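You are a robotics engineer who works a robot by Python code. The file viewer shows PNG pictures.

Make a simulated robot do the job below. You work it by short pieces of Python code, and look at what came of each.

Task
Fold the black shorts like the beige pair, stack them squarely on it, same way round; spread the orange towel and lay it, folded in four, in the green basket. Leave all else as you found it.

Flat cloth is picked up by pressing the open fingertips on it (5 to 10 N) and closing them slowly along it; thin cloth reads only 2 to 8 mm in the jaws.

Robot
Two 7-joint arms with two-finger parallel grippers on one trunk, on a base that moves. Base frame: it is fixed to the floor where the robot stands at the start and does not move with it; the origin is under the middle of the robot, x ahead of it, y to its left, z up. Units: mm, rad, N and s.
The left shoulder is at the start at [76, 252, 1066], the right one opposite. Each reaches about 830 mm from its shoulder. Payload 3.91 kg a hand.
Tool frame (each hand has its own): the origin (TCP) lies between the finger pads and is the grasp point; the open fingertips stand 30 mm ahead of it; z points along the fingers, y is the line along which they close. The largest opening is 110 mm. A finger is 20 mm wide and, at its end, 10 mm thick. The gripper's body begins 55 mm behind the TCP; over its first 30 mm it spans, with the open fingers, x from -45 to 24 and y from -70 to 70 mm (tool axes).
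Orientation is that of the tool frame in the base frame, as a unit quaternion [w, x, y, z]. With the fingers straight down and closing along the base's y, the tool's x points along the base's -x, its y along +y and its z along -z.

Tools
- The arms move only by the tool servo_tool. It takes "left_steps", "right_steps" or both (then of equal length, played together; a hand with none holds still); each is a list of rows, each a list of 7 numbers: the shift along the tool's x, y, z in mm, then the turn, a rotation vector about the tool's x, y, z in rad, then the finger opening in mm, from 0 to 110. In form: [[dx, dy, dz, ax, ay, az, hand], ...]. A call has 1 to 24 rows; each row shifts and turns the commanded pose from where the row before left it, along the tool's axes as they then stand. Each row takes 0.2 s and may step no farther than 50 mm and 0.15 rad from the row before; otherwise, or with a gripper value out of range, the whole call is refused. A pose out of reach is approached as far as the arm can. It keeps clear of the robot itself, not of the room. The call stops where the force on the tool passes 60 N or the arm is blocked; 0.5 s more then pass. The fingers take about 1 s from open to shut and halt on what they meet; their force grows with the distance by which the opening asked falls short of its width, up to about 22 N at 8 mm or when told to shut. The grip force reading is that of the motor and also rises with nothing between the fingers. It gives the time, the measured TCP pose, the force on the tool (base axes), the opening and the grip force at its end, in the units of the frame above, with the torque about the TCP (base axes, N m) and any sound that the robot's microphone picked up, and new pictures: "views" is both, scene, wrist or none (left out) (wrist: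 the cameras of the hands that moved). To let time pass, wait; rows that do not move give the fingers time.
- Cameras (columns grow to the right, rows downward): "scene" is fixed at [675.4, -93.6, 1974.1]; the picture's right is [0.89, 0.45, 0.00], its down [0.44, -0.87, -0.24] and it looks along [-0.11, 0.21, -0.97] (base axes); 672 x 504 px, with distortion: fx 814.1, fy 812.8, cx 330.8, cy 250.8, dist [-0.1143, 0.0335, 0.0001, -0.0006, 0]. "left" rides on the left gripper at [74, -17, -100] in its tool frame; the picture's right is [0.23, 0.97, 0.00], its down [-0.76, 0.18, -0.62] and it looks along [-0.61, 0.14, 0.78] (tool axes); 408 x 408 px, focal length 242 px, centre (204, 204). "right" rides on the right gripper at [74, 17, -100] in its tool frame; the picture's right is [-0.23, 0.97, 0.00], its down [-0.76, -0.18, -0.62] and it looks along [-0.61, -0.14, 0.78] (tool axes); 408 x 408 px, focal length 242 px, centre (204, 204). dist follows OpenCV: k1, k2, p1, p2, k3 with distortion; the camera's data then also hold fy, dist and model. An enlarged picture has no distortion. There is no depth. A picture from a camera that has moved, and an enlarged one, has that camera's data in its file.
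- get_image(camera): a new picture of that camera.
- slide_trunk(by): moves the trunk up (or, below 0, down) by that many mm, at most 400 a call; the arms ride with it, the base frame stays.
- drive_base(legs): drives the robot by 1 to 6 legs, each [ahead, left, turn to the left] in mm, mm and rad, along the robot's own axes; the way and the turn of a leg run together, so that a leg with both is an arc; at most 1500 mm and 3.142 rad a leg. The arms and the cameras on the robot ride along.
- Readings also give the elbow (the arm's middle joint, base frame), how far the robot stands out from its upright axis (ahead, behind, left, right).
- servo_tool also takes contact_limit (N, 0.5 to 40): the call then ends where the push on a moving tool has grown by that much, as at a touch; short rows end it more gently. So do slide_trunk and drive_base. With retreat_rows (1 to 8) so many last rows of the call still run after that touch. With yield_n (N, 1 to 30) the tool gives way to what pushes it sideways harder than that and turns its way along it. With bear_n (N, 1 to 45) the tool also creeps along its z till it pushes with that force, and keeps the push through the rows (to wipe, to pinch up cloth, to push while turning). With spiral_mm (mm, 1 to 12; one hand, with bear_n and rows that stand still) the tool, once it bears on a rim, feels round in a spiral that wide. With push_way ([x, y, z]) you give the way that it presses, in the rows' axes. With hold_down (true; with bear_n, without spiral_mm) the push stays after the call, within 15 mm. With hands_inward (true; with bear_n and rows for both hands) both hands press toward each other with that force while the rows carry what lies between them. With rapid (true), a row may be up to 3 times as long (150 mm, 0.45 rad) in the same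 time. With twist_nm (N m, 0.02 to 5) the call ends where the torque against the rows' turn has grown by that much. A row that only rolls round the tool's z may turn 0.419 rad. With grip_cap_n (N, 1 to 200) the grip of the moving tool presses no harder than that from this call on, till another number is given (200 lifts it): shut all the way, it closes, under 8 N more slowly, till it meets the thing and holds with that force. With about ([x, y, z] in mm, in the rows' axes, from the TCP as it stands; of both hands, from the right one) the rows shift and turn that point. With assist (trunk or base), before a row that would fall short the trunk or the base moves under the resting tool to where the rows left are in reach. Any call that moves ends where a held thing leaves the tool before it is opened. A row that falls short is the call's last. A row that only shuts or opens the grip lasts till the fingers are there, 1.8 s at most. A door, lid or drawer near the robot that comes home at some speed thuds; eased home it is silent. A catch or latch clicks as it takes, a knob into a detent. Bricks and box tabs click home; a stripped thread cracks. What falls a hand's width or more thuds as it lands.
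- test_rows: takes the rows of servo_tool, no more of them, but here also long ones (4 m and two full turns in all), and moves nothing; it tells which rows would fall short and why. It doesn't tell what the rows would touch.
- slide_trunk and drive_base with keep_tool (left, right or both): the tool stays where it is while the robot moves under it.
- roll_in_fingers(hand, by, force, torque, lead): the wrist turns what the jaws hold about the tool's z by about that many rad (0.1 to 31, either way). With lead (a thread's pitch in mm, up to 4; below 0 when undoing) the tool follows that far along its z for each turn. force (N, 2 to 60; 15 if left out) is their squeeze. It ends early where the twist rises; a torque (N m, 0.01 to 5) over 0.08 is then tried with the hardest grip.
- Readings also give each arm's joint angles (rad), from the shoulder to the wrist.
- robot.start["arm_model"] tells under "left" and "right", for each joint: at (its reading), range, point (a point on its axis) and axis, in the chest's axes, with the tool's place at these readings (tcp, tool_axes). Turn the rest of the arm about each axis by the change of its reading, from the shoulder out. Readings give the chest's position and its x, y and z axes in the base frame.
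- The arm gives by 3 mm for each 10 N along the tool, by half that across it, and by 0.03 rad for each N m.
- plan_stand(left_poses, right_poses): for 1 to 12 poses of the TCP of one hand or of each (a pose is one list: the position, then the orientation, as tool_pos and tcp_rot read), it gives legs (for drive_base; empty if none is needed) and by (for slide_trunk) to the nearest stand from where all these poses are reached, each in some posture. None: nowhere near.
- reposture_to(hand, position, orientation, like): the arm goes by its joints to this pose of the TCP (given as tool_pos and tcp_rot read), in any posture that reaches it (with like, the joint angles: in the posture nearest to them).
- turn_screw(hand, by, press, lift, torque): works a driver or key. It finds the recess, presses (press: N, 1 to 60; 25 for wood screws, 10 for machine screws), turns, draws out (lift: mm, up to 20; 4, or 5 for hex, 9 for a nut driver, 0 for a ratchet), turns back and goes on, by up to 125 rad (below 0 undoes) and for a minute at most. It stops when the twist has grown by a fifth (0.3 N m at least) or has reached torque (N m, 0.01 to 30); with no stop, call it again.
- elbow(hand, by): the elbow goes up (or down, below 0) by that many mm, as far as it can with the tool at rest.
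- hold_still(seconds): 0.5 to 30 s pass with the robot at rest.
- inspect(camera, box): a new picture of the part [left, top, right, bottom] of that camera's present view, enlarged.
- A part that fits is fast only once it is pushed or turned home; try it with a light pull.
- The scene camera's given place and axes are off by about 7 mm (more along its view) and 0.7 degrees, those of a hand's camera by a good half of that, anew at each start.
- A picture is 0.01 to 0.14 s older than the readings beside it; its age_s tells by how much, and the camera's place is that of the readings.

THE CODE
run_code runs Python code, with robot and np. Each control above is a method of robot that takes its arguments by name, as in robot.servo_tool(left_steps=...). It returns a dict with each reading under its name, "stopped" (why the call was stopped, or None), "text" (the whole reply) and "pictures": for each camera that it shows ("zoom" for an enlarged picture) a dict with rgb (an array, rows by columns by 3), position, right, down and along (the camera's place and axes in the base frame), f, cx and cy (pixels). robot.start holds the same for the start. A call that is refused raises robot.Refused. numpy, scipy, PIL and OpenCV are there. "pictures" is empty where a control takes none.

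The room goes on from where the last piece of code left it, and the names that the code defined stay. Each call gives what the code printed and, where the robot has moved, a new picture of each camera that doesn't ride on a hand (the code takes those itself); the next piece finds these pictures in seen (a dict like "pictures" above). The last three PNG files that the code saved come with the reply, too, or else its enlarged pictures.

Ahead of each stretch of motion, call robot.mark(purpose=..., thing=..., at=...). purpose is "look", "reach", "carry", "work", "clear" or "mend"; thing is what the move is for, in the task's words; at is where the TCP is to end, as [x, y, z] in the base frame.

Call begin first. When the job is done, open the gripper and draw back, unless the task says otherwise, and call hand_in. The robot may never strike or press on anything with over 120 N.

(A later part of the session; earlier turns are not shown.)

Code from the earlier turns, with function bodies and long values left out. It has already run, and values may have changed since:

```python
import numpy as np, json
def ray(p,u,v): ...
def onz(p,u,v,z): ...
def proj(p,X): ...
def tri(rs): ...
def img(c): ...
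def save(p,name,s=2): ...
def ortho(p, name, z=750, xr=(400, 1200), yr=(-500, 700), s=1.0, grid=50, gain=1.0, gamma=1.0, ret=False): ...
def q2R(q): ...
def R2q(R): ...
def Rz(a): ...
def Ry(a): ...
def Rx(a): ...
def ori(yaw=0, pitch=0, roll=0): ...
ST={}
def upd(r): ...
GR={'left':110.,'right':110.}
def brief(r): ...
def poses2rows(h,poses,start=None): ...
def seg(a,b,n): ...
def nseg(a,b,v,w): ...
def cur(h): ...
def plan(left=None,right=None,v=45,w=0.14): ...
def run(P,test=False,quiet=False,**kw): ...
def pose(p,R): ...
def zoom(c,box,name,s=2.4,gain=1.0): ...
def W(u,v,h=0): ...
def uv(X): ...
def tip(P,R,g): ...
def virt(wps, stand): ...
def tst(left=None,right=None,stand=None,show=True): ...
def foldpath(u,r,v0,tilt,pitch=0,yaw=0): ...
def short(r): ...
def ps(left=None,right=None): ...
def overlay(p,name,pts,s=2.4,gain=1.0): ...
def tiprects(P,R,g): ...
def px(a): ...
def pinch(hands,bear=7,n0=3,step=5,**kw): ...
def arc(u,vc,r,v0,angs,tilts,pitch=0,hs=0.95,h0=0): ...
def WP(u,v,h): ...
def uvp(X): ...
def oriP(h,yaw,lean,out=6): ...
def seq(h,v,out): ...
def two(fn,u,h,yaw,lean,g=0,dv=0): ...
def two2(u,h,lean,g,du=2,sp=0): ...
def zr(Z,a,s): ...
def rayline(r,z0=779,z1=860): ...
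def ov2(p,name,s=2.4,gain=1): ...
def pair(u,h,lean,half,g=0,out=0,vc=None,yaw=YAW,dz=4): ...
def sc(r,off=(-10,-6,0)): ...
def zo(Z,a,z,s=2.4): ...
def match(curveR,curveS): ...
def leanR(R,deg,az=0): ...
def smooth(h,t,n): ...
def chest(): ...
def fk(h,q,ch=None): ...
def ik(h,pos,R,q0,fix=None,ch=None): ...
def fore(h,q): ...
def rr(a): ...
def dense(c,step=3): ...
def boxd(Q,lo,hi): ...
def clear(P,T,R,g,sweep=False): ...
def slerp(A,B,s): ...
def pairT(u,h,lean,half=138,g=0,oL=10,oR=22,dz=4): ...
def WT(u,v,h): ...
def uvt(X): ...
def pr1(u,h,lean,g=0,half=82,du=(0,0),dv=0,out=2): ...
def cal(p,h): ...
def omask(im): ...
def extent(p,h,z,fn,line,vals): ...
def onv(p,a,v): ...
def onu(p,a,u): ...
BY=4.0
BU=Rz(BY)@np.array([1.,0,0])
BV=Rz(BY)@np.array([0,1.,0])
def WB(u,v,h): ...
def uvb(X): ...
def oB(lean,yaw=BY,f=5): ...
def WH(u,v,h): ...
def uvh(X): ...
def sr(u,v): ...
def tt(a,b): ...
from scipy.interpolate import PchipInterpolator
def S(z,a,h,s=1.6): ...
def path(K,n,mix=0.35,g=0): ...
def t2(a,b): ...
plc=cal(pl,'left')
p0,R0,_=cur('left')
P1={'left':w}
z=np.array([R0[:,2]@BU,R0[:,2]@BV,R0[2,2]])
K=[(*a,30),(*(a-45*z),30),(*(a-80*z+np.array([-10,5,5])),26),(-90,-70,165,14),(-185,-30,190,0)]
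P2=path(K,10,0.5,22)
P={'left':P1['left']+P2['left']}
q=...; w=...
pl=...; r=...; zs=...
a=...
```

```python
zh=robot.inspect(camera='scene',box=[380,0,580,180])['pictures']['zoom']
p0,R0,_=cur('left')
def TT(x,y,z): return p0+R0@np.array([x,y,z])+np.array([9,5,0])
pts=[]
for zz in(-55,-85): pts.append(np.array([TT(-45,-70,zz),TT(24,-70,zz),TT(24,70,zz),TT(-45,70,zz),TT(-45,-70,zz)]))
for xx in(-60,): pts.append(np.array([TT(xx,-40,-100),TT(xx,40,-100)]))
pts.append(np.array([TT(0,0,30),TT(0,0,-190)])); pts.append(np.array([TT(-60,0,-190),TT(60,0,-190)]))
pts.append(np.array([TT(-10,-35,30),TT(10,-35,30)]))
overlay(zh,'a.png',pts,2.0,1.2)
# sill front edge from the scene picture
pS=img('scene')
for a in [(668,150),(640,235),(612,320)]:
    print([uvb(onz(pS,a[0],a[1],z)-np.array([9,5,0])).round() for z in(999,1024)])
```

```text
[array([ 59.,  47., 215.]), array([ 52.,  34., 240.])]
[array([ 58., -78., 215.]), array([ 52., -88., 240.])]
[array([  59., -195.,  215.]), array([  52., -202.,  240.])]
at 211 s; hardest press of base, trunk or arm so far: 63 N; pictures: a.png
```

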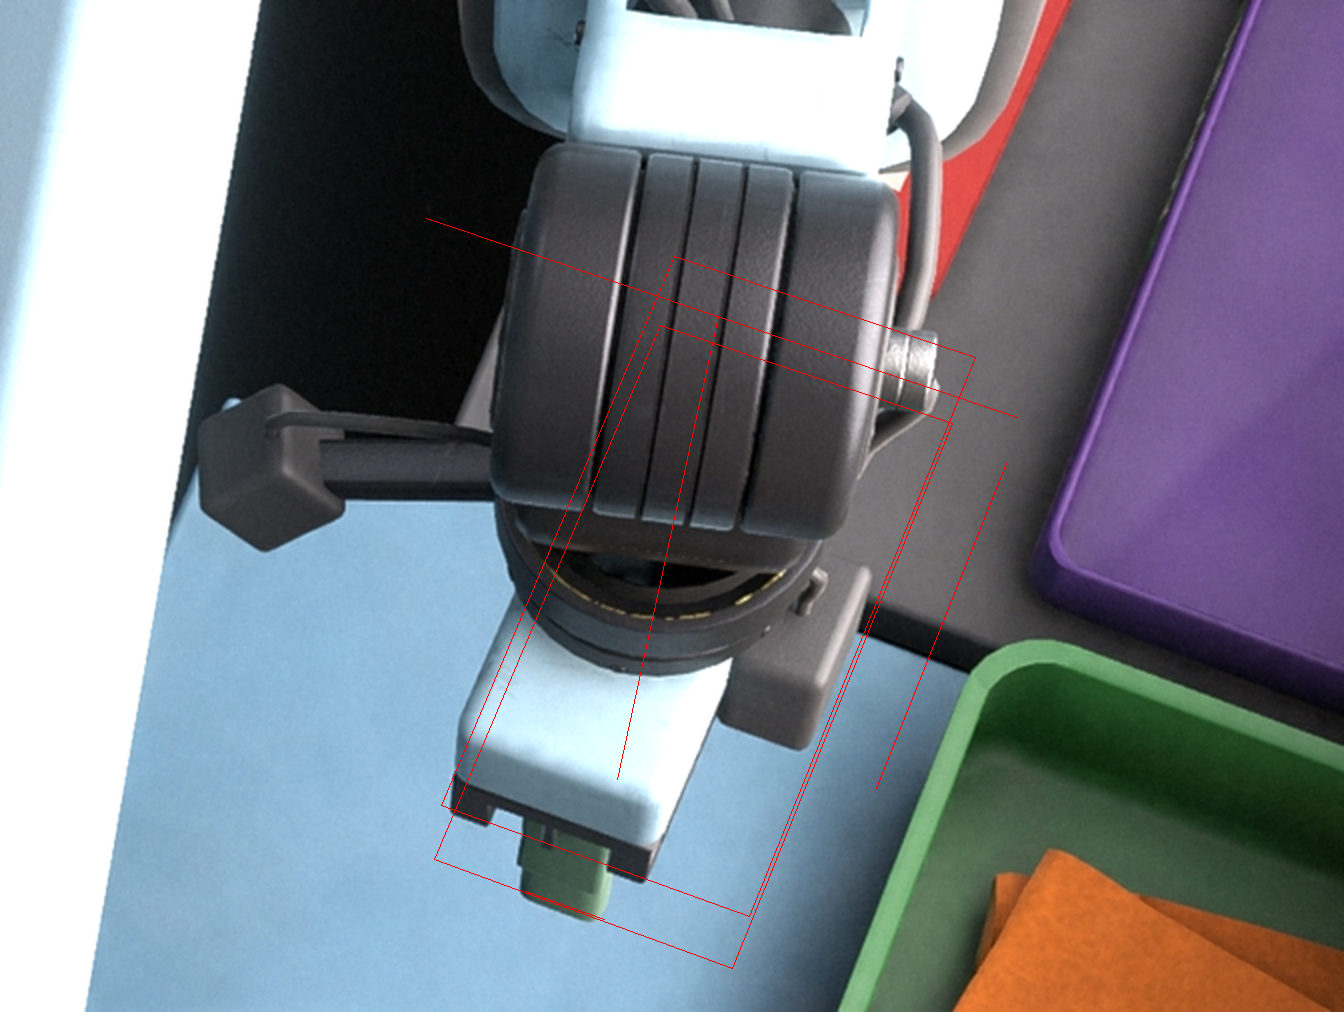

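```python
def path2(K,n,mix=0.5):
    # K rows: u,v,h,forward lean,yaw offset,g
    K=np.array(K,float)
    d=np.r_[0,np.cumsum(np.linalg.norm(np.diff(K[:,:3],axis=0),axis=1))]
    F=PchipInterpolator(d,K)
    s=np.arange(1,n+1)/n; s=(1-mix)*s+mix*(0.5-0.5*np.cos(np.pi*s))
    return {'left':[tip(WB(*q[:3]),oB(0,BY+q[4],q[3]),float(q[5])) for q in F(s*d[-1])]}
print(BY)
P=path2([(-185,-30,190,5,0,50),(-50,12,150,19,-2,32),(30,26,92,26,-3,32),(66,27,46,26,-3,32),(76,27,28,26,-3,32)],12,0.7)
r=run(P,test=True)
q=np.array([2.517,0.853,-1.592,2.178,1.855,-1.627,1.326])
for w in P['left'][2::3]:
    q,c=ik('left',w[0],w[1],q); f=fore('left',q); print(uvb(w[0]+30*w[1][:,2]).round(),q.round(2),round(c,1),[uvb(x).round() for x in f])
if 'every row' in r['text']:
    robot.mark(purpose='reach',thing='orange towel',at=[float(x) for x in P['left'][-1][0].round()])
    r=run(P)
    print(uvb(ST['left'][0]+30*ST['left'][1][:,2]).round(1))
    zs=zoom('scene',[490,85,672,280],'a.png',s=1.8,gain=1.6)
    pl=img('left'); save(pl,'b.png',2.4)
```

```text
4.0
12 rows: every row is in reach
[-129.  -10.  180.] [ 2.48  0.88 -1.63  2.1   1.69 -1.57  1.2 ] 0.1 [array([-214.,   79.,  386.]), array([-303.,  268.,  364.]), array([-171.,  -10.,  396.])]
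[-36.  15. 143.] [ 2.39  0.88 -1.7   1.92  1.45 -1.39  1.02] 0.3 [array([-172.,   97.,  347.]), array([-295.,  267.,  341.]), array([-113.,   18.,  349.])]
[44. 27. 76.] [ 2.24  0.79 -1.76  1.68  1.28 -1.16  0.92] 0.4 [array([-122.,  101.,  285.]), array([-270.,  246.,  307.]), array([-52.,  32., 274.])]
[76. 27. 28.] [ 2.15  0.71 -1.78  1.51  1.25 -1.06  0.86] 0.1 [array([-95.,  94., 244.]), array([-254.,  226.,  284.]), array([-20.,  31., 226.])]
t 213.8 stopped None
  left [891.7, 416.9, 838.6] z [ 0.43  0.01 -0.9 ] y [-0.02  1.    0.  ] F [0.4, 0.9, -0.3] w 32.1 gf 0.1 elb [562.0, 592.9, 1061.0] q [2.122, 0.719, -1.738, 1.511, 1.237, -1.084, 0.853]
  right [602.1, -231.5, 960.0] z [ 0. -0. -1.] y [-0.76  0.65 -0.  ] F [0.1, -0.1, 0.0] w 80.1 gf 0.0 elb [401.1, -454.0, 1076.0] q [1.909, 1.548, -1.03, 2.391, 1.801, -1.792, 0.07]
   left joints allow a turn about the tool's z of: [3.84, -2.269] | trunk travel left (down, up): [-331.0, 183.0] | robot x, y, heading: [247.9, 119.7, 0.067] | stands out: [680.0, 310.0, 520.0, 650.0] | chest position: [307.6, 125.0, 1078.5] | hardest press of base, trunk or arm so far: 63 N | stops so far: 1
[74.9 28.1 27.6]
at 214 s; hardest press of base, trunk or arm so far: 63 N; pictures: scene, a.png, b.png
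```

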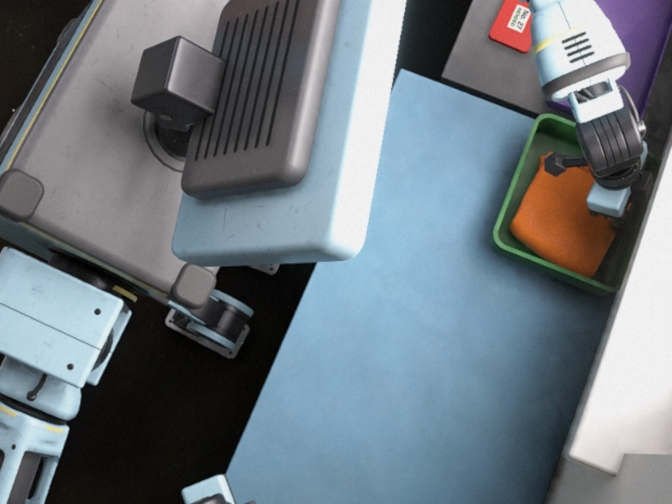

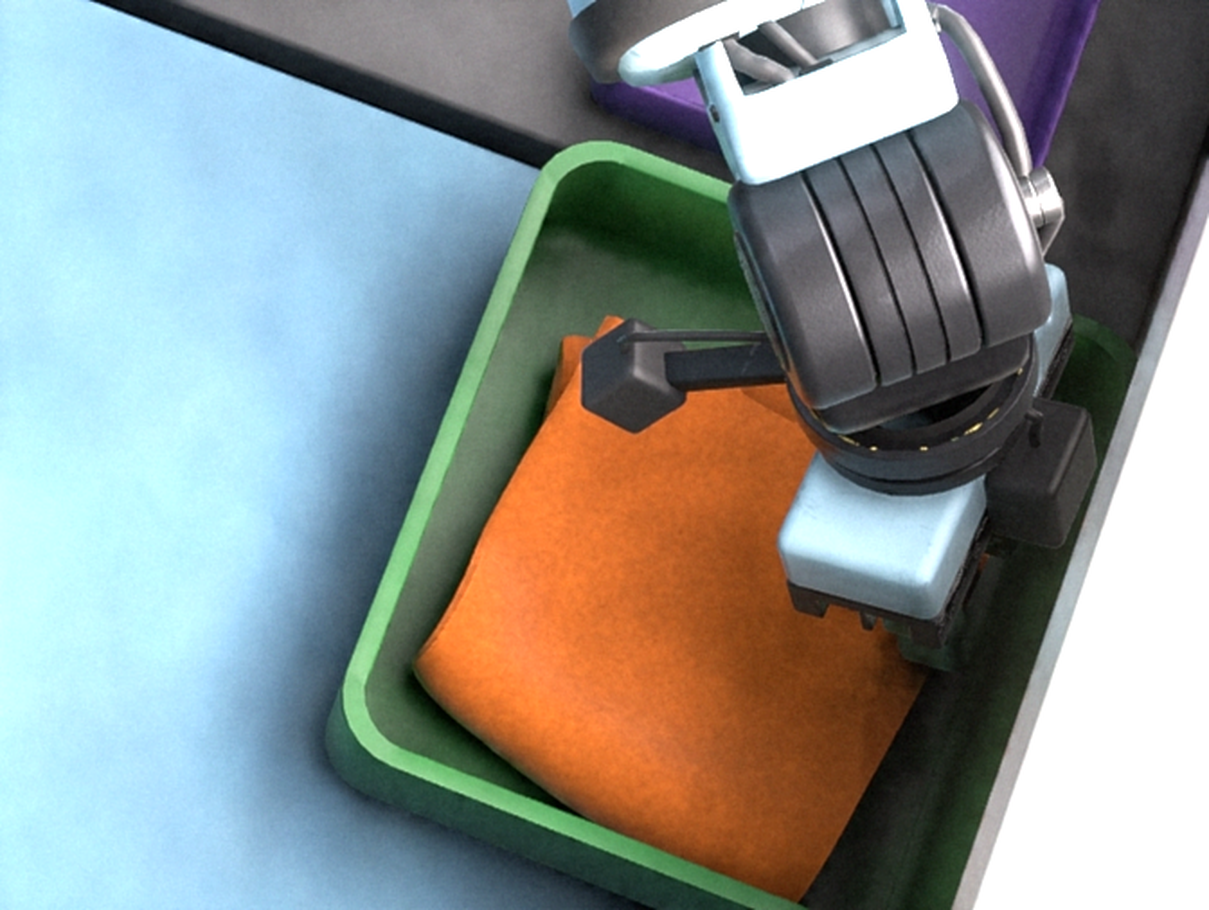

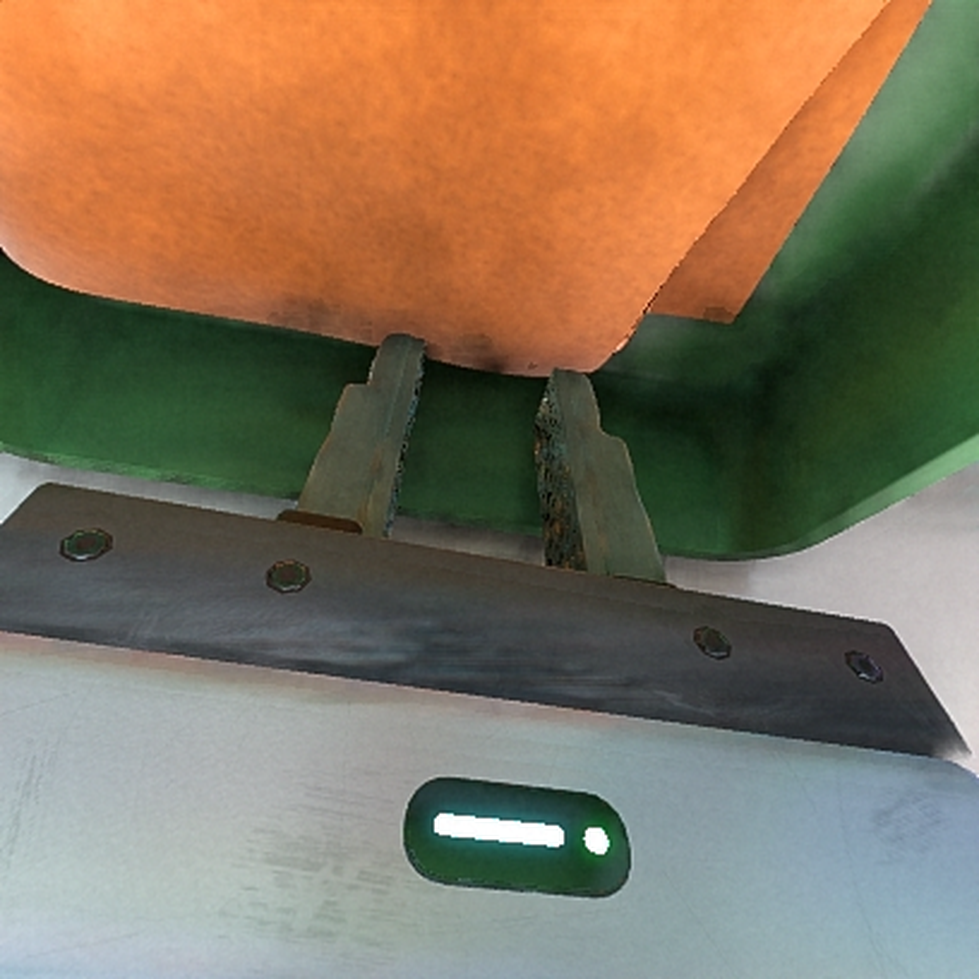

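```python
plc=cal(pl,'left')
C=np.array(pS['position'])-np.array([9,5,0])
def sr(u,v,h): d=WB(u,v,h)-C; return (C,d/np.linalg.norm(d))
for nm,s_,b in [('bot far',(60,85,6),(732,323)),('junction',(60,57,16),(646,314))]:
    X,e=tri([sr(*s_),ray(plc,b[0]/2.4,b[1]/2.4)]); print(nm,uvb(X).round(1),np.round(e,1))
z3=zoom('left',[130,90,330,200],'b.png',s=2.6,gain=1.1)
p0,R0,_=cur('left')
print('finger corners', [uvb(p0+R0@np.array([10,y,30])).round(1) for y in(-26,-16,16,26)])
overlay(plc,'c.png',[np.array([p0+R0@np.array([10,y,30]) for y in(-26,-16)]),np.array([p0+R0@np.array([10,y,30]) for y in(16,26)]),np.array([WB(70,v,14) for v in(0,54)]),np.array([WB(70,v,5) for v in(0,54)])],2.4)
```

```text
bot far [60.6 88.5  2.3] [1.6 1.6]
junction [63.5 65.9  1.4] [2.2 2.2]
finger corners [array([64.6,  2.5, 23.2]), array([65.1, 12.5, 23.2]), array([66.7, 44.5, 23.3]), array([67.2, 54.5, 23.3])]
at 214 s; hardest press of base, trunk or arm so far: 63 N; pictures: b.png, c.png
```

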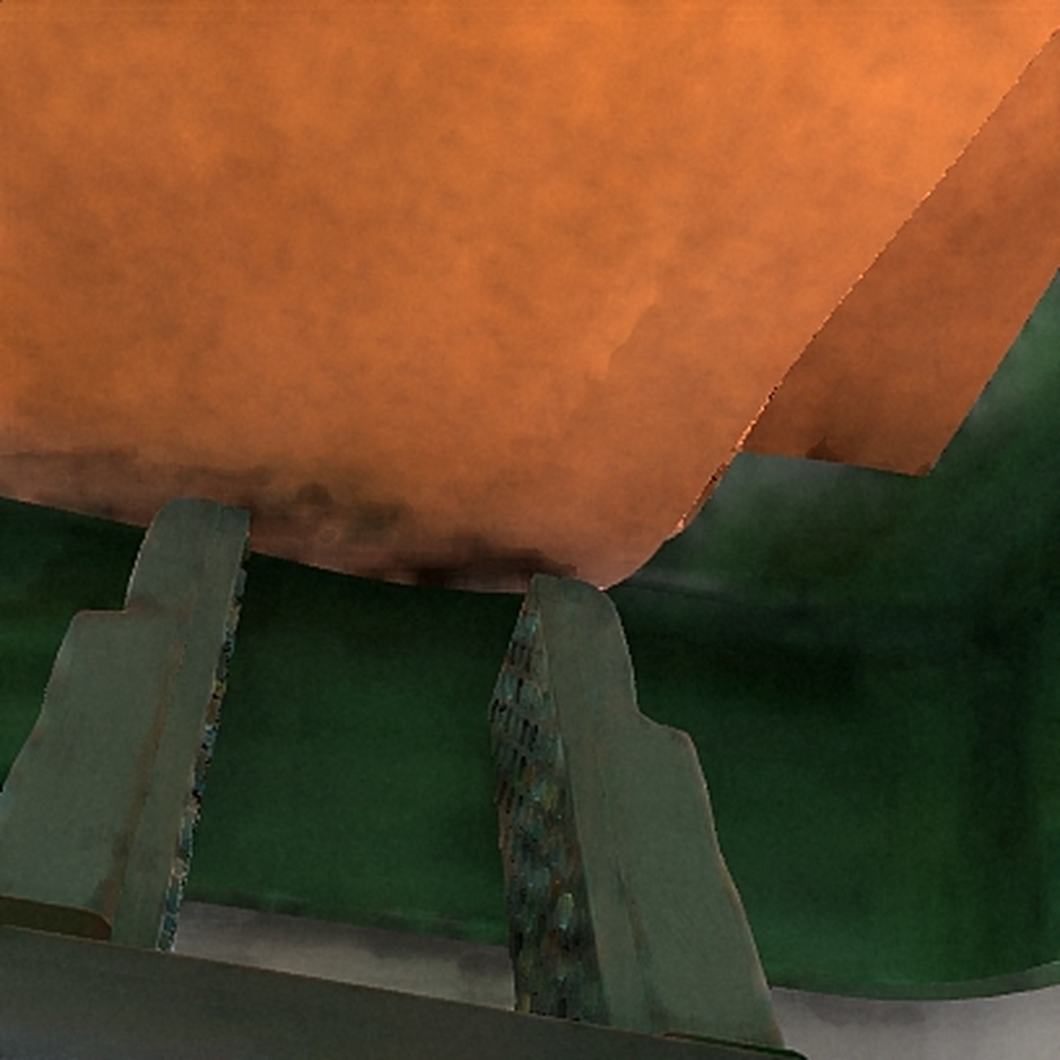

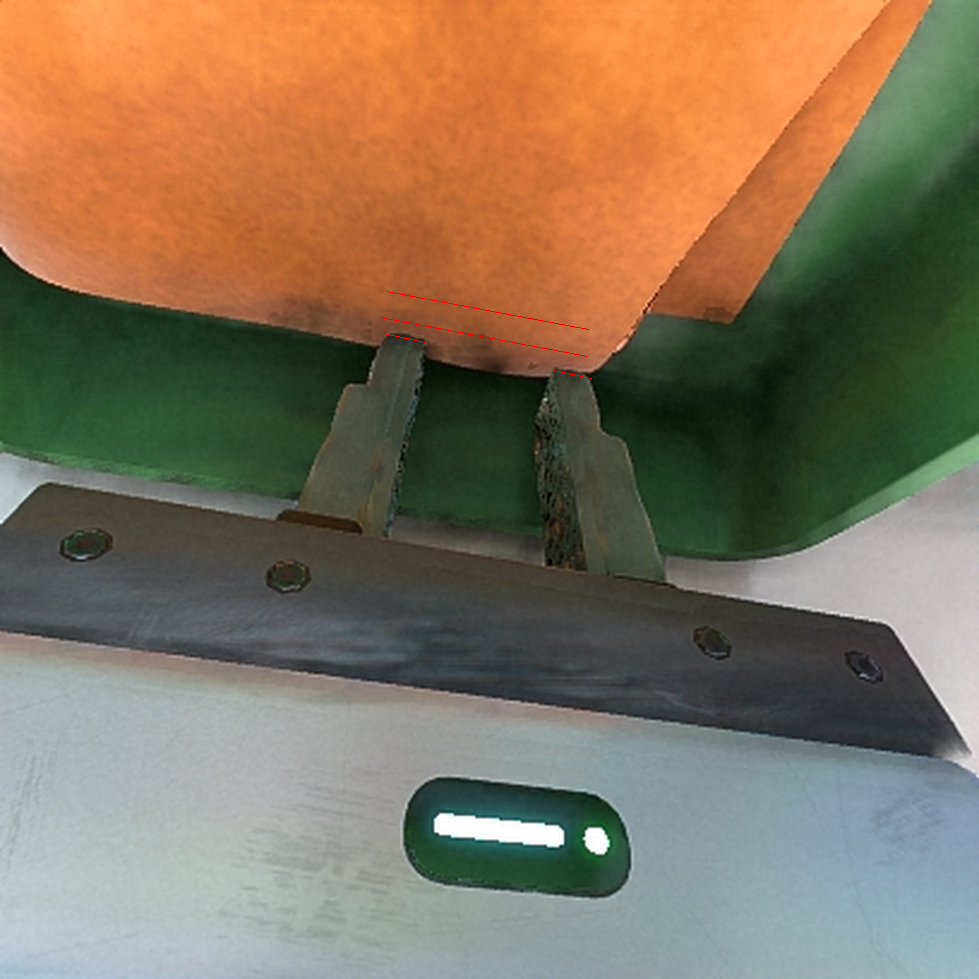

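```python
Rn=oB(0,BY-1,26)
P=plan(left=[tip(WB(80,33,19),Rn,32),tip(WB(80.5,33,11),Rn,32)],v=10)
robot.mark(purpose='reach',thing='orange towel',at=[float(x) for x in P['left'][-1][0].round()])
r=run(P); print(uvb(ST['left'][0]+30*ST['left'][1][:,2]).round(1))
if not r['stopped'] and np.linalg.norm(r['left_force'])<8:
    R0=ST['left'][1]; way=(R0.T@np.array([0,0,-1.])).round(4).tolist()
    rows=[[0,0,0,0,0,0,32]]*3+[[0,-2.4,0,0,0,0,g] for g in(27,22,17,12)]+[[0,-1.6,0,0,0,0,7],[0,0,0,0,0,0,0],[0,0,0,0,0,0,0]]
    robot.mark(purpose='work',thing='orange towel',at=[float(x) for x in (ST['left'][0]+np.array([1,-11,-3])).round()])
    r=upd(robot.servo_tool(left_steps=rows,bear_n=6,push_way=way)); GR['left']=0.; brief(r)
    print(uvb(ST['left'][0]+30*ST['left'][1][:,2]).round(1))
zs=zoom('scene',[490,85,672,280],'a.png',s=1.8,gain=1.6)
pl=img('left'); save(pl,'b.png',2.4)
```

```text
t 214.9 stopped None
  left [896.6, 421.4, 824.5] z [ 0.45  0.02 -0.89] y [-0.05  1.   -0.  ] F [0.2, 1.4, 3.9] w 32.0 gf 0.0 elb [564.1, 590.8, 1057.0] q [2.114, 0.709, -1.768, 1.487, 1.216, -1.042, 0.894]
  right [601.6, -231.7, 960.2] z [ 0.01 -0.   -1.  ] y [-0.76  0.65 -0.01] F [0.0, -0.1, 0.1] w 80.1 gf 0.1 elb [401.8, -454.2, 1074.8] q [1.911, 1.548, -1.028, 2.391, 1.803, -1.794, 0.07]
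   left joints allow a turn about the tool's z of: [3.84, -2.269] | trunk travel left (down, up): [-331.0, 183.0] | robot x, y, heading: [247.9, 119.7, 0.067] | stands out: [690.0, 310.0, 520.0, 650.0] | chest position: [307.2, 124.9, 1077.9] | hardest press of base, trunk or arm so far: 63 N | stops so far: 1
[80.5 32.5 13.7]
t 221.8 stopped None
  left [898.0, 410.7, 822.6] z [ 0.45  0.02 -0.89] y [-0.05  1.   -0.  ] F [0.8, 1.6, 5.9] w 6.6 gf 2.4 elb [569.1, 584.1, 1054.9] q [2.107, 0.686, -1.763, 1.484, 1.201, -1.052, 0.918]
  right [601.6, -231.7, 960.1] z [ 0.01 -0.   -1.  ] y [-0.76  0.65 -0.01] F [0.0, 0.0, 0.0] w 80.1 gf 0.1 elb [401.8, -454.2, 1074.8] q [1.911, 1.548, -1.028, 2.391, 1.803, -1.794, 0.07]
   left joints allow a turn about the tool's z of: [4.014, -2.269] | trunk travel left (down, up): [-331.0, 183.0] | robot x, y, heading: [247.9, 119.7, 0.067] | stands out: [690.0, 310.0, 520.0, 650.0] | chest position: [307.2, 124.9, 1077.9] | hardest press of base, trunk or arm so far: 63 N | stops so far: 1
[81.1 21.7 11.8]
at 222 s; hardest press of base, trunk or arm so far: 63 N; pictures: scene, a.png, b.png
```

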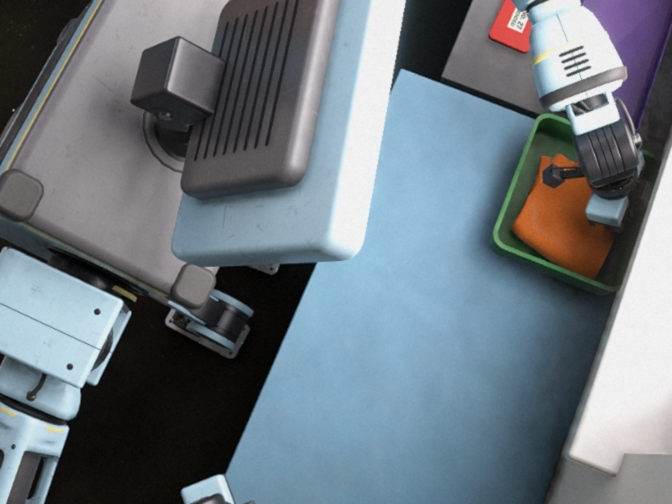

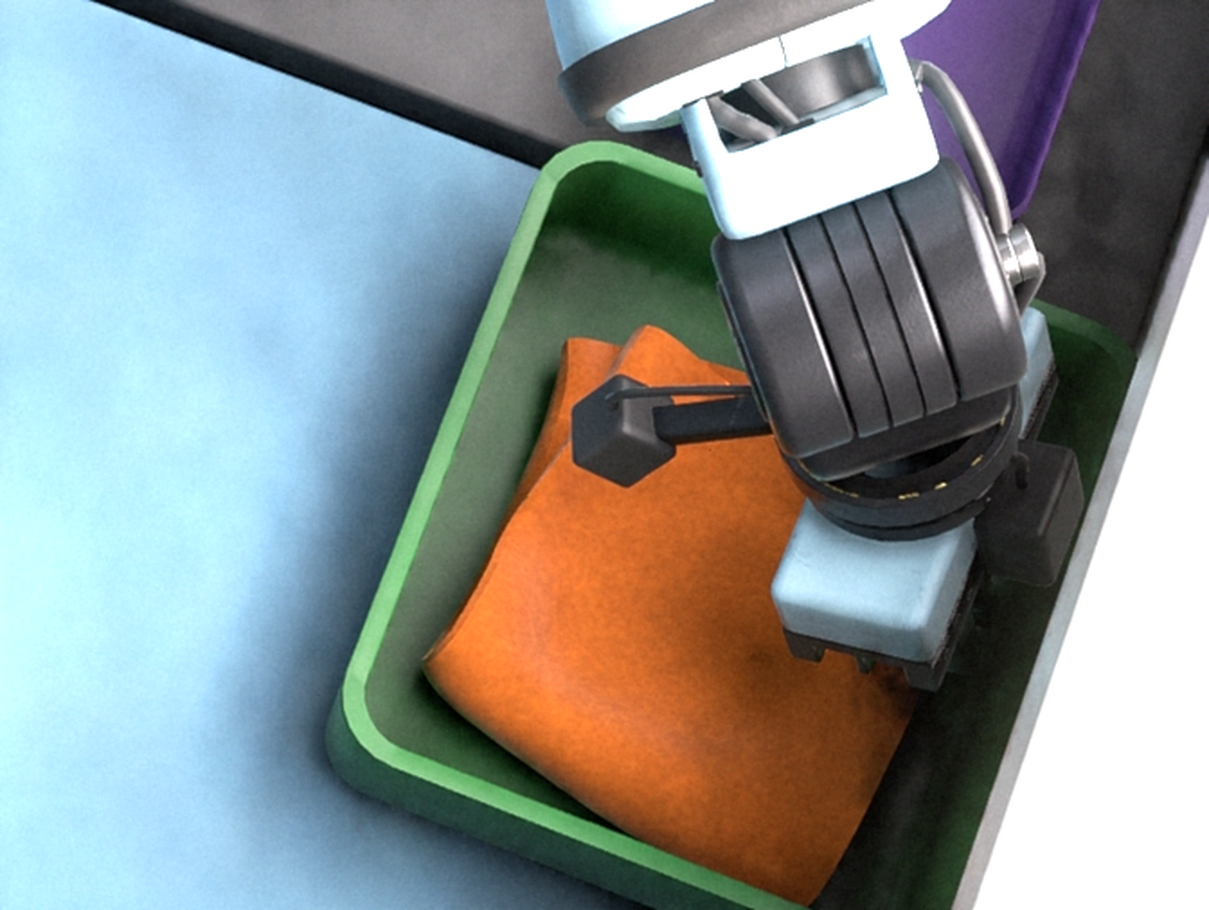

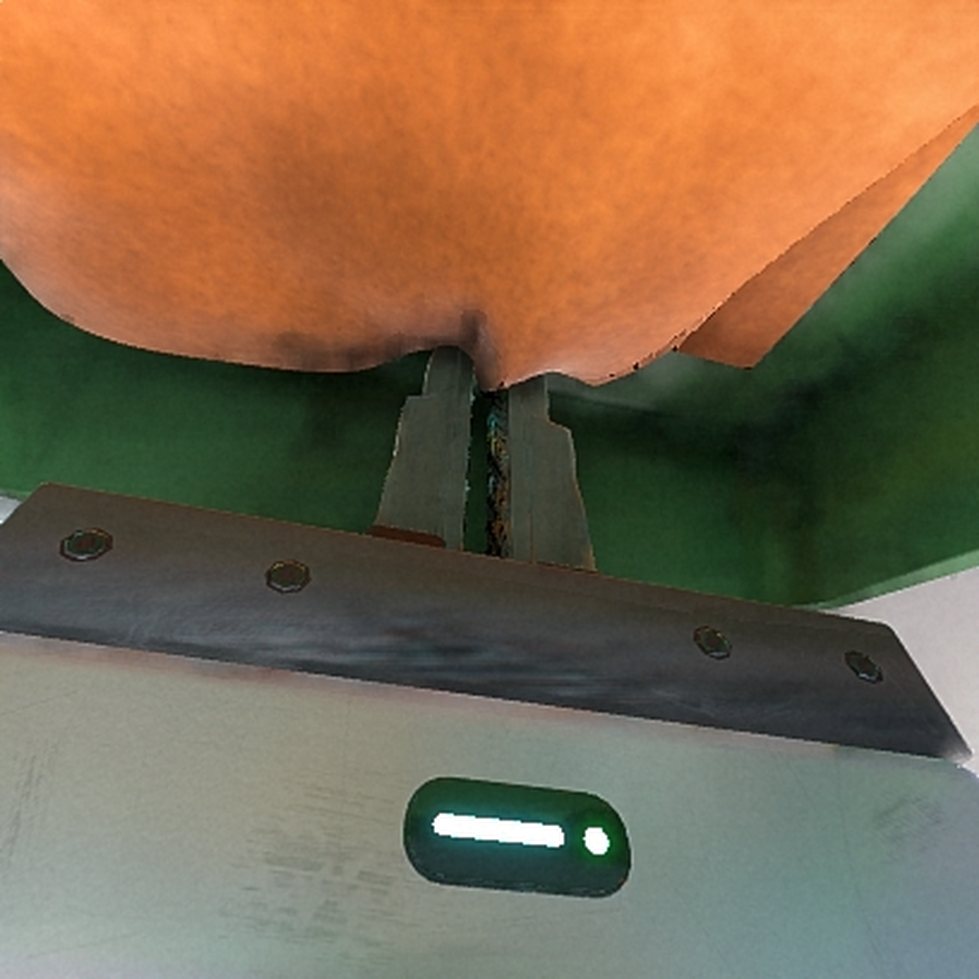

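```python
r=robot.get_image(camera='left'); print(r['text'][:900])
z3=zoom('left',[165,110,265,210],'b.png',s=2.2,gain=1.3)
for nm,a,h in [('top near end',(648,326),14),('bot near end',(567,339),6),('fold far',(815,900),10),('fold near',(424,660),20)]:
    print(nm,S(zs,a,h,1.8))
print(uvb(onz(cal(pl,'left'),750/2.4,367/2.4,786.3)).round())
```

```text
taken
top near end [-48.  78.  14.]
bot near end [-70.  66.   6.]
fold far [ 68. -87.  10.]
fold near [-78. -64.  20.]
[63. 85.  2.]
at 222 s; hardest press of base, trunk or arm so far: 63 N; pictures: b.png
```

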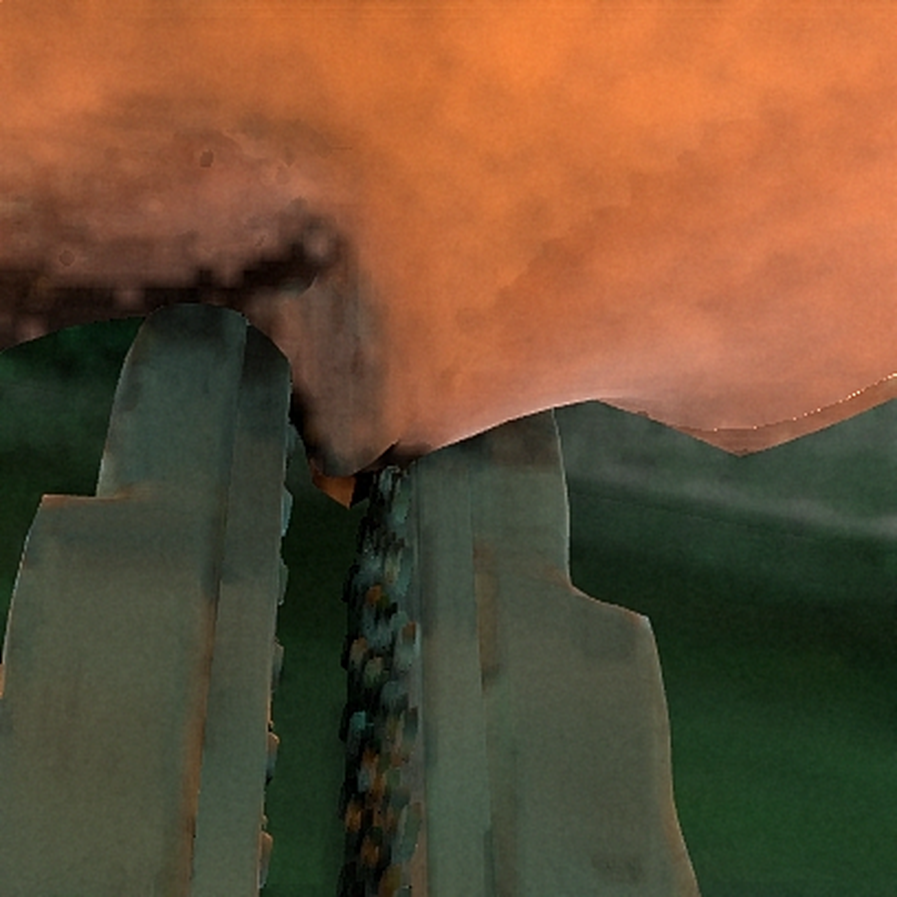

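```python
P=plan(left=[tip(WB(81,22,14),oB(0,BY-1,26),0),tip(WB(79,24,21),oB(0,BY+0,26),0),tip(WB(66,43,22),oB(0,BY+9,26),0)],v=[5,8,6])
robot.mark(purpose='work',thing='orange towel',at=[float(x) for x in P['left'][-1][0].round()])
r=run(P); print(uvb(ST['left'][0]+30*ST['left'][1][:,2]).round(1))
zs=zoom('scene',[490,85,672,280],'a.png',s=1.8,gain=1.6)
pl=img('left'); save(pl,'b.png',2.4)
```

```text
t 223.6 stopped None
  left [881.2, 428.6, 829.1] z [ 0.42  0.1  -0.9 ] y [-0.23  0.97  0.01] F [0.6, 0.6, -0.2] w 3.9 gf 22.1 elb [562.0, 593.9, 1058.9] q [2.119, 0.723, -1.758, 1.546, 1.162, -1.155, 1.105]
  right [602.0, -231.6, 960.1] z [ 0. -0. -1.] y [-0.76  0.65 -0.  ] F [0.0, 0.0, -0.1] w 80.1 gf 0.0 elb [401.8, -454.2, 1074.8] q [1.911, 1.548, -1.028, 2.391, 1.803, -1.794, 0.07]
   left joints allow a turn about the tool's z of: [4.189, -1.92] | trunk travel left (down, up): [-330.0, 184.0] | robot x, y, heading: [247.9, 119.7, 0.067] | stands out: [670.0, 310.0, 520.0, 650.0] | chest position: [307.7, 125.0, 1077.9] | hardest press of base, trunk or arm so far: 63 N | stops so far: 1
[64.9 43.3 18. ]
at 224 s; hardest press of base, trunk or arm so far: 63 N; pictures: scene, a.png, b.png
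```

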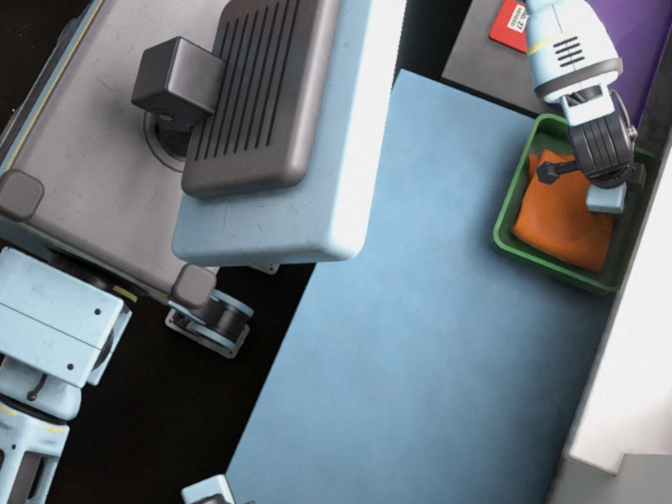

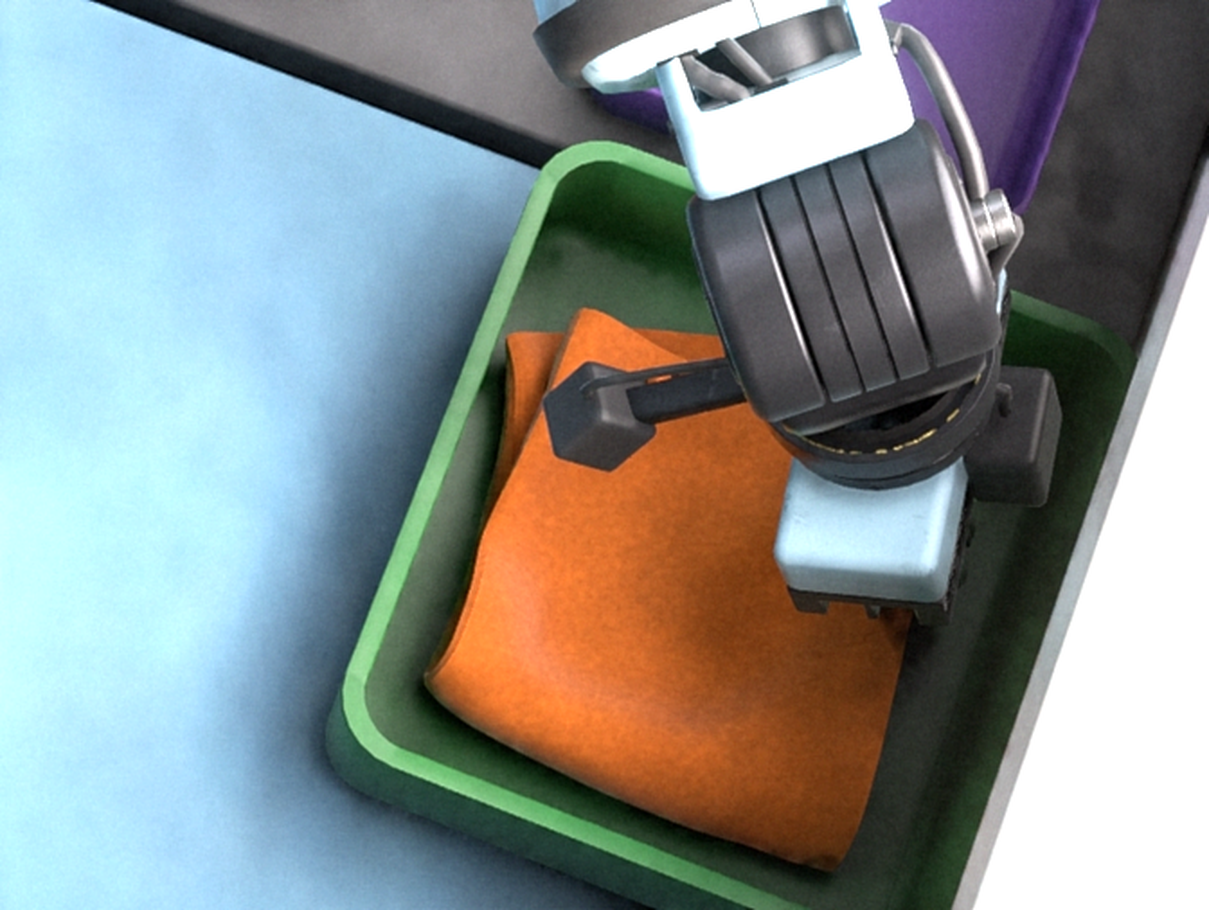

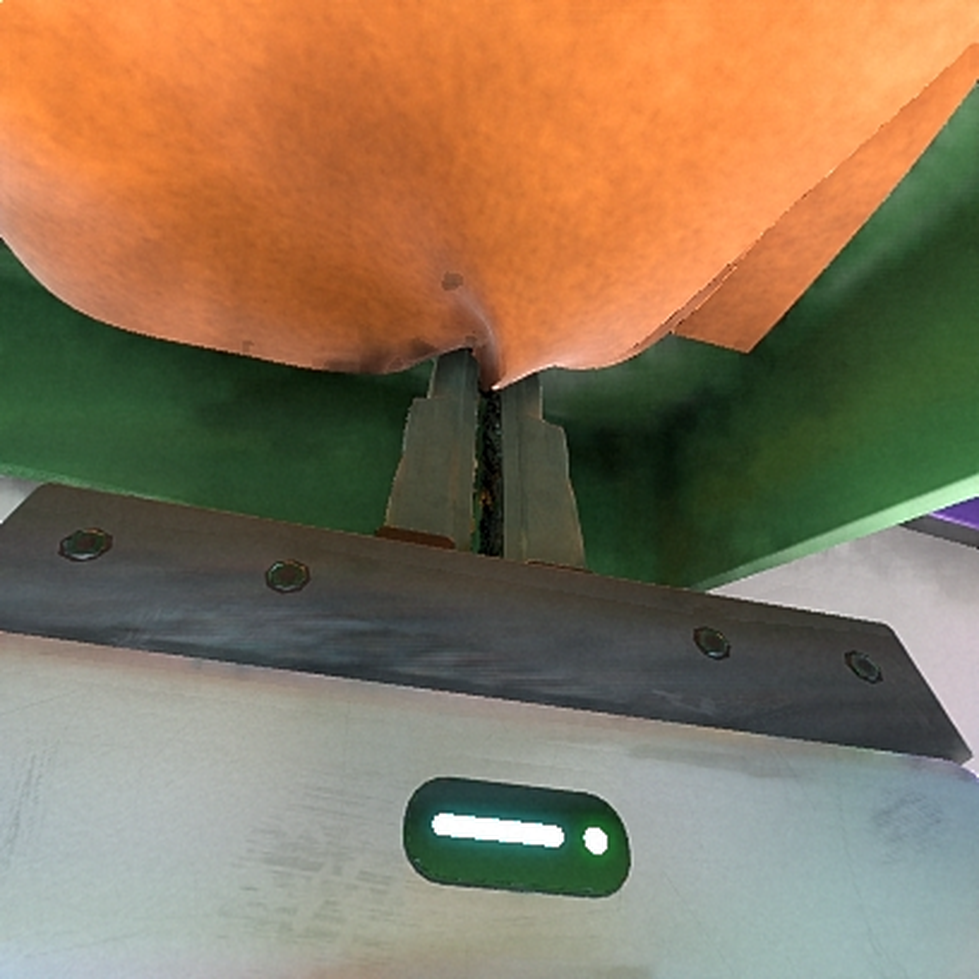

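```python
for nm,a,h in [('top near end',(585,308),14),('bot near end',(508,333),6),('fold far',(838,868),10),('fold near',(425,682),20),('bot edge',(712,335),4)]:
    print(nm,S(zs,a,h,1.8))
plc=cal(pl,'left')
print('bot far',uvb(onz(plc,749/2.4,351/2.4,786.3)).round(), 'junction',uvb(onz(plc,675/2.4,334/2.4,786.3)).round())
for a in [(600,370),(680,330),(830,175),(975,45)]: print(a,[uvb(onz(plc,a[0]/2.4,a[1]/2.4,784+h)).round() for h in(8,16)])
z3=zoom('left',[170,60,340,190],'b.png',s=2.6,gain=1.2)
z4=zoom('scene',[500,135,630,285],'a.png',s=2.2,gain=1.6)
```

```text
top near end [-69.  76.  14.]
bot near end [-90.  61.   6.]
fold far [ 72. -74.  10.]
fold near [-75. -71.  20.]
bot edge [-25.  88.   4.]
bot far [ 37. 104.   2.] junction [40. 84.  2.]
(600, 370) [array([55., 71.,  8.]), array([46., 66., 16.])]
(680, 330) [array([34., 80.,  8.]), array([27., 74., 16.])]
(830, 175) [array([-9., 79.,  8.]), array([-12.,  73.,  16.])]
(975, 45) [array([-31.,  81.,   8.]), array([-32.,  75.,  16.])]
at 224 s; hardest press of base, trunk or arm so far: 63 N; pictures: b.png, a.png
```

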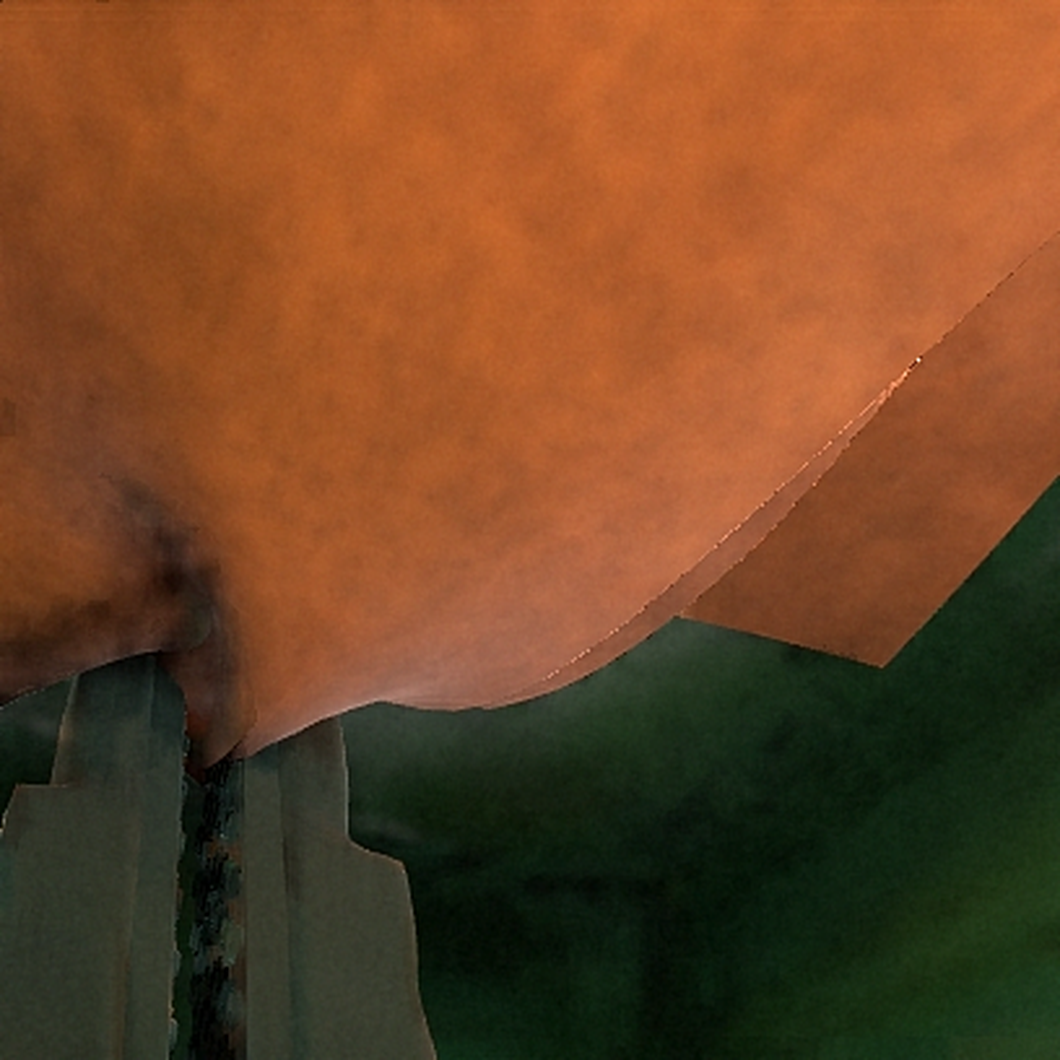

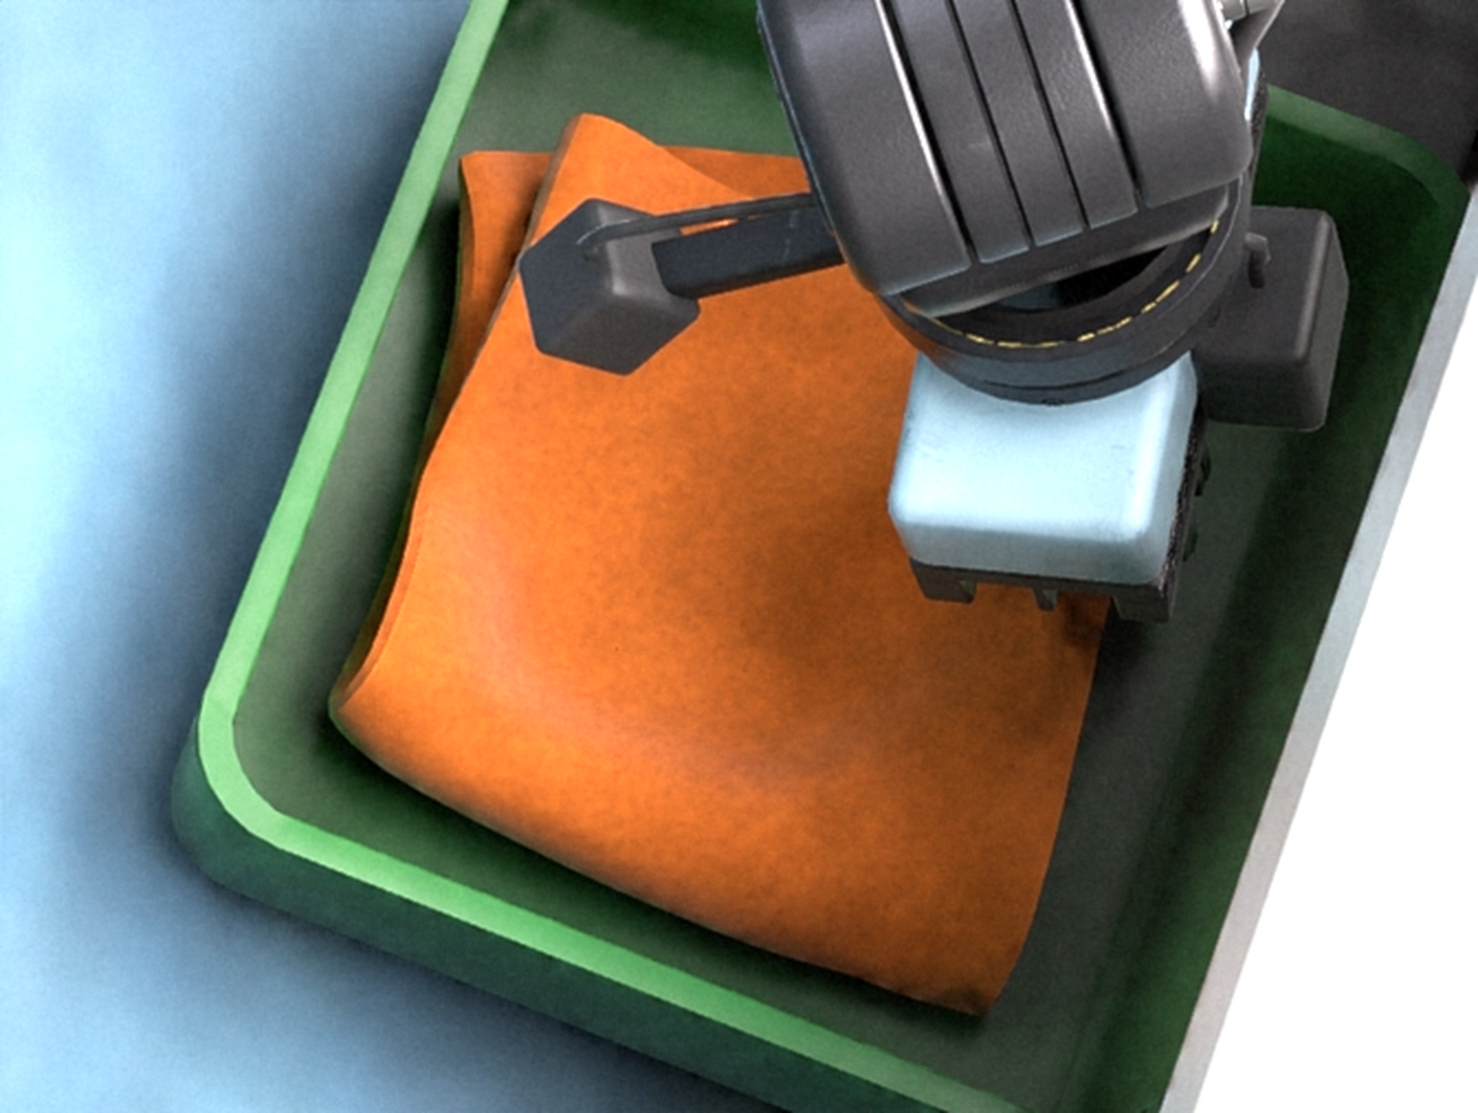

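```python
Rr=oB(0,BY+5,26)
yv=np.array([Rr[:,1]@BU,Rr[:,1]@BV,0])
a=np.array([70.5,35.5,12.5])
P=plan(left=[tip(WB(70,36,17),Rr,0),tip(WB(*a),Rr,0)],v=[5,5])
for g in(11,18,25,32):
    P['left'].append(tip(WB(*(a+yv*(g-4)/2)),Rr,g))
P['left'].append(P['left'][-1])
robot.mark(purpose='work',thing='orange towel',at=[float(x) for x in P['left'][-1][0].round()])
r=run(P); print(uvb(ST['left'][0]+30*ST['left'][1][:,2]).round(1))
pl=img('left'); save(pl,'c.png',2.0)
if not r['stopped'] and r['left_grip_width']>25:
    b=uvb(ST['left'][0]+30*ST['left'][1][:,2])
    P=path2([(*b,26,5,32),(b[0]-8,b[1],42,26,5,32),(25,38,100,25,3,40),(-55,20,160,18,1,60),(-190,-20,200,5,0,80)],12,0.7)
    r=run(P,test=True)
    if 'every row' in r['text']:
        robot.mark(purpose='clear',thing='orange towel',at=[float(x) for x in P['left'][-1][0].round()])
        r=run(P)
        zs=zoom('scene',[490,105,672,300],'a.png',s=2.0,gain=1.6)
        z3=zoom('left',[110,120,310,260],'b.png',s=2.4,gain=1.0)
```

```text
t 225.4 stopped None
  left [885.2, 435.8, 822.4] z [ 0.44  0.07 -0.9 ] y [-0.16  0.99 -0.  ] F [0.5, 0.7, -0.4] w 31.6 gf 0.4 elb [556.0, 600.1, 1054.0] q [2.098, 0.745, -1.747, 1.534, 1.162, -1.1, 1.011]
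  right [602.0, -231.6, 960.0] z [ 0. -0. -1.] y [-0.76  0.65 -0.  ] F [0.0, 0.0, -0.1] w 80.1 gf 0.0 elb [401.8, -454.2, 1074.8] q [1.911, 1.548, -1.028, 2.391, 1.803, -1.794, 0.07]
   left joints allow a turn about the tool's z of: [4.014, -2.094] | trunk travel left (down, up): [-330.0, 184.0] | robot x, y, heading: [247.9, 119.7, 0.067] | stands out: [680.0, 310.0, 530.0, 650.0] | chest position: [307.6, 125.0, 1077.9] | hardest press of base, trunk or arm so far: 63 N | stops so far: 1
[69.9 49.1 11.5]
12 rows: every row is in reach
t 228.3 stopped None
  left [641.1, 350.7, 1015.4] z [ 0.09  0.01 -1.  ] y [-0.07  1.   -0.  ] F [0.6, 0.3, -0.4] w 80.4 gf 0.1 elb [505.0, 630.9, 1157.8] q [2.527, 0.885, -1.555, 2.19, 1.881, -1.662, 1.325]
  right [602.0, -231.5, 960.1] z [ 0. -0. -1.] y [-0.76  0.65 -0.01] F [0.0, 0.1, -0.2] w 80.1 gf 0.0 elb [401.8, -454.2, 1074.8] q [1.911, 1.548, -1.028, 2.391, 1.803, -1.796, 0.07]
   left joints allow a turn about the tool's z of: [4.363, -1.745] | trunk travel left (down, up): [-330.0, 184.0] | robot x, y, heading: [247.9, 119.7, 0.067] | stands out: [440.0, 310.0, 560.0, 650.0] | chest position: [307.8, 125.1, 1077.4] | hardest press of base, trunk or arm so far: 63 N | stops so far: 1
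at 228 s; hardest press of base, trunk or arm so far: 63 N; pictures: scene, c.png, a.png, b.png
```

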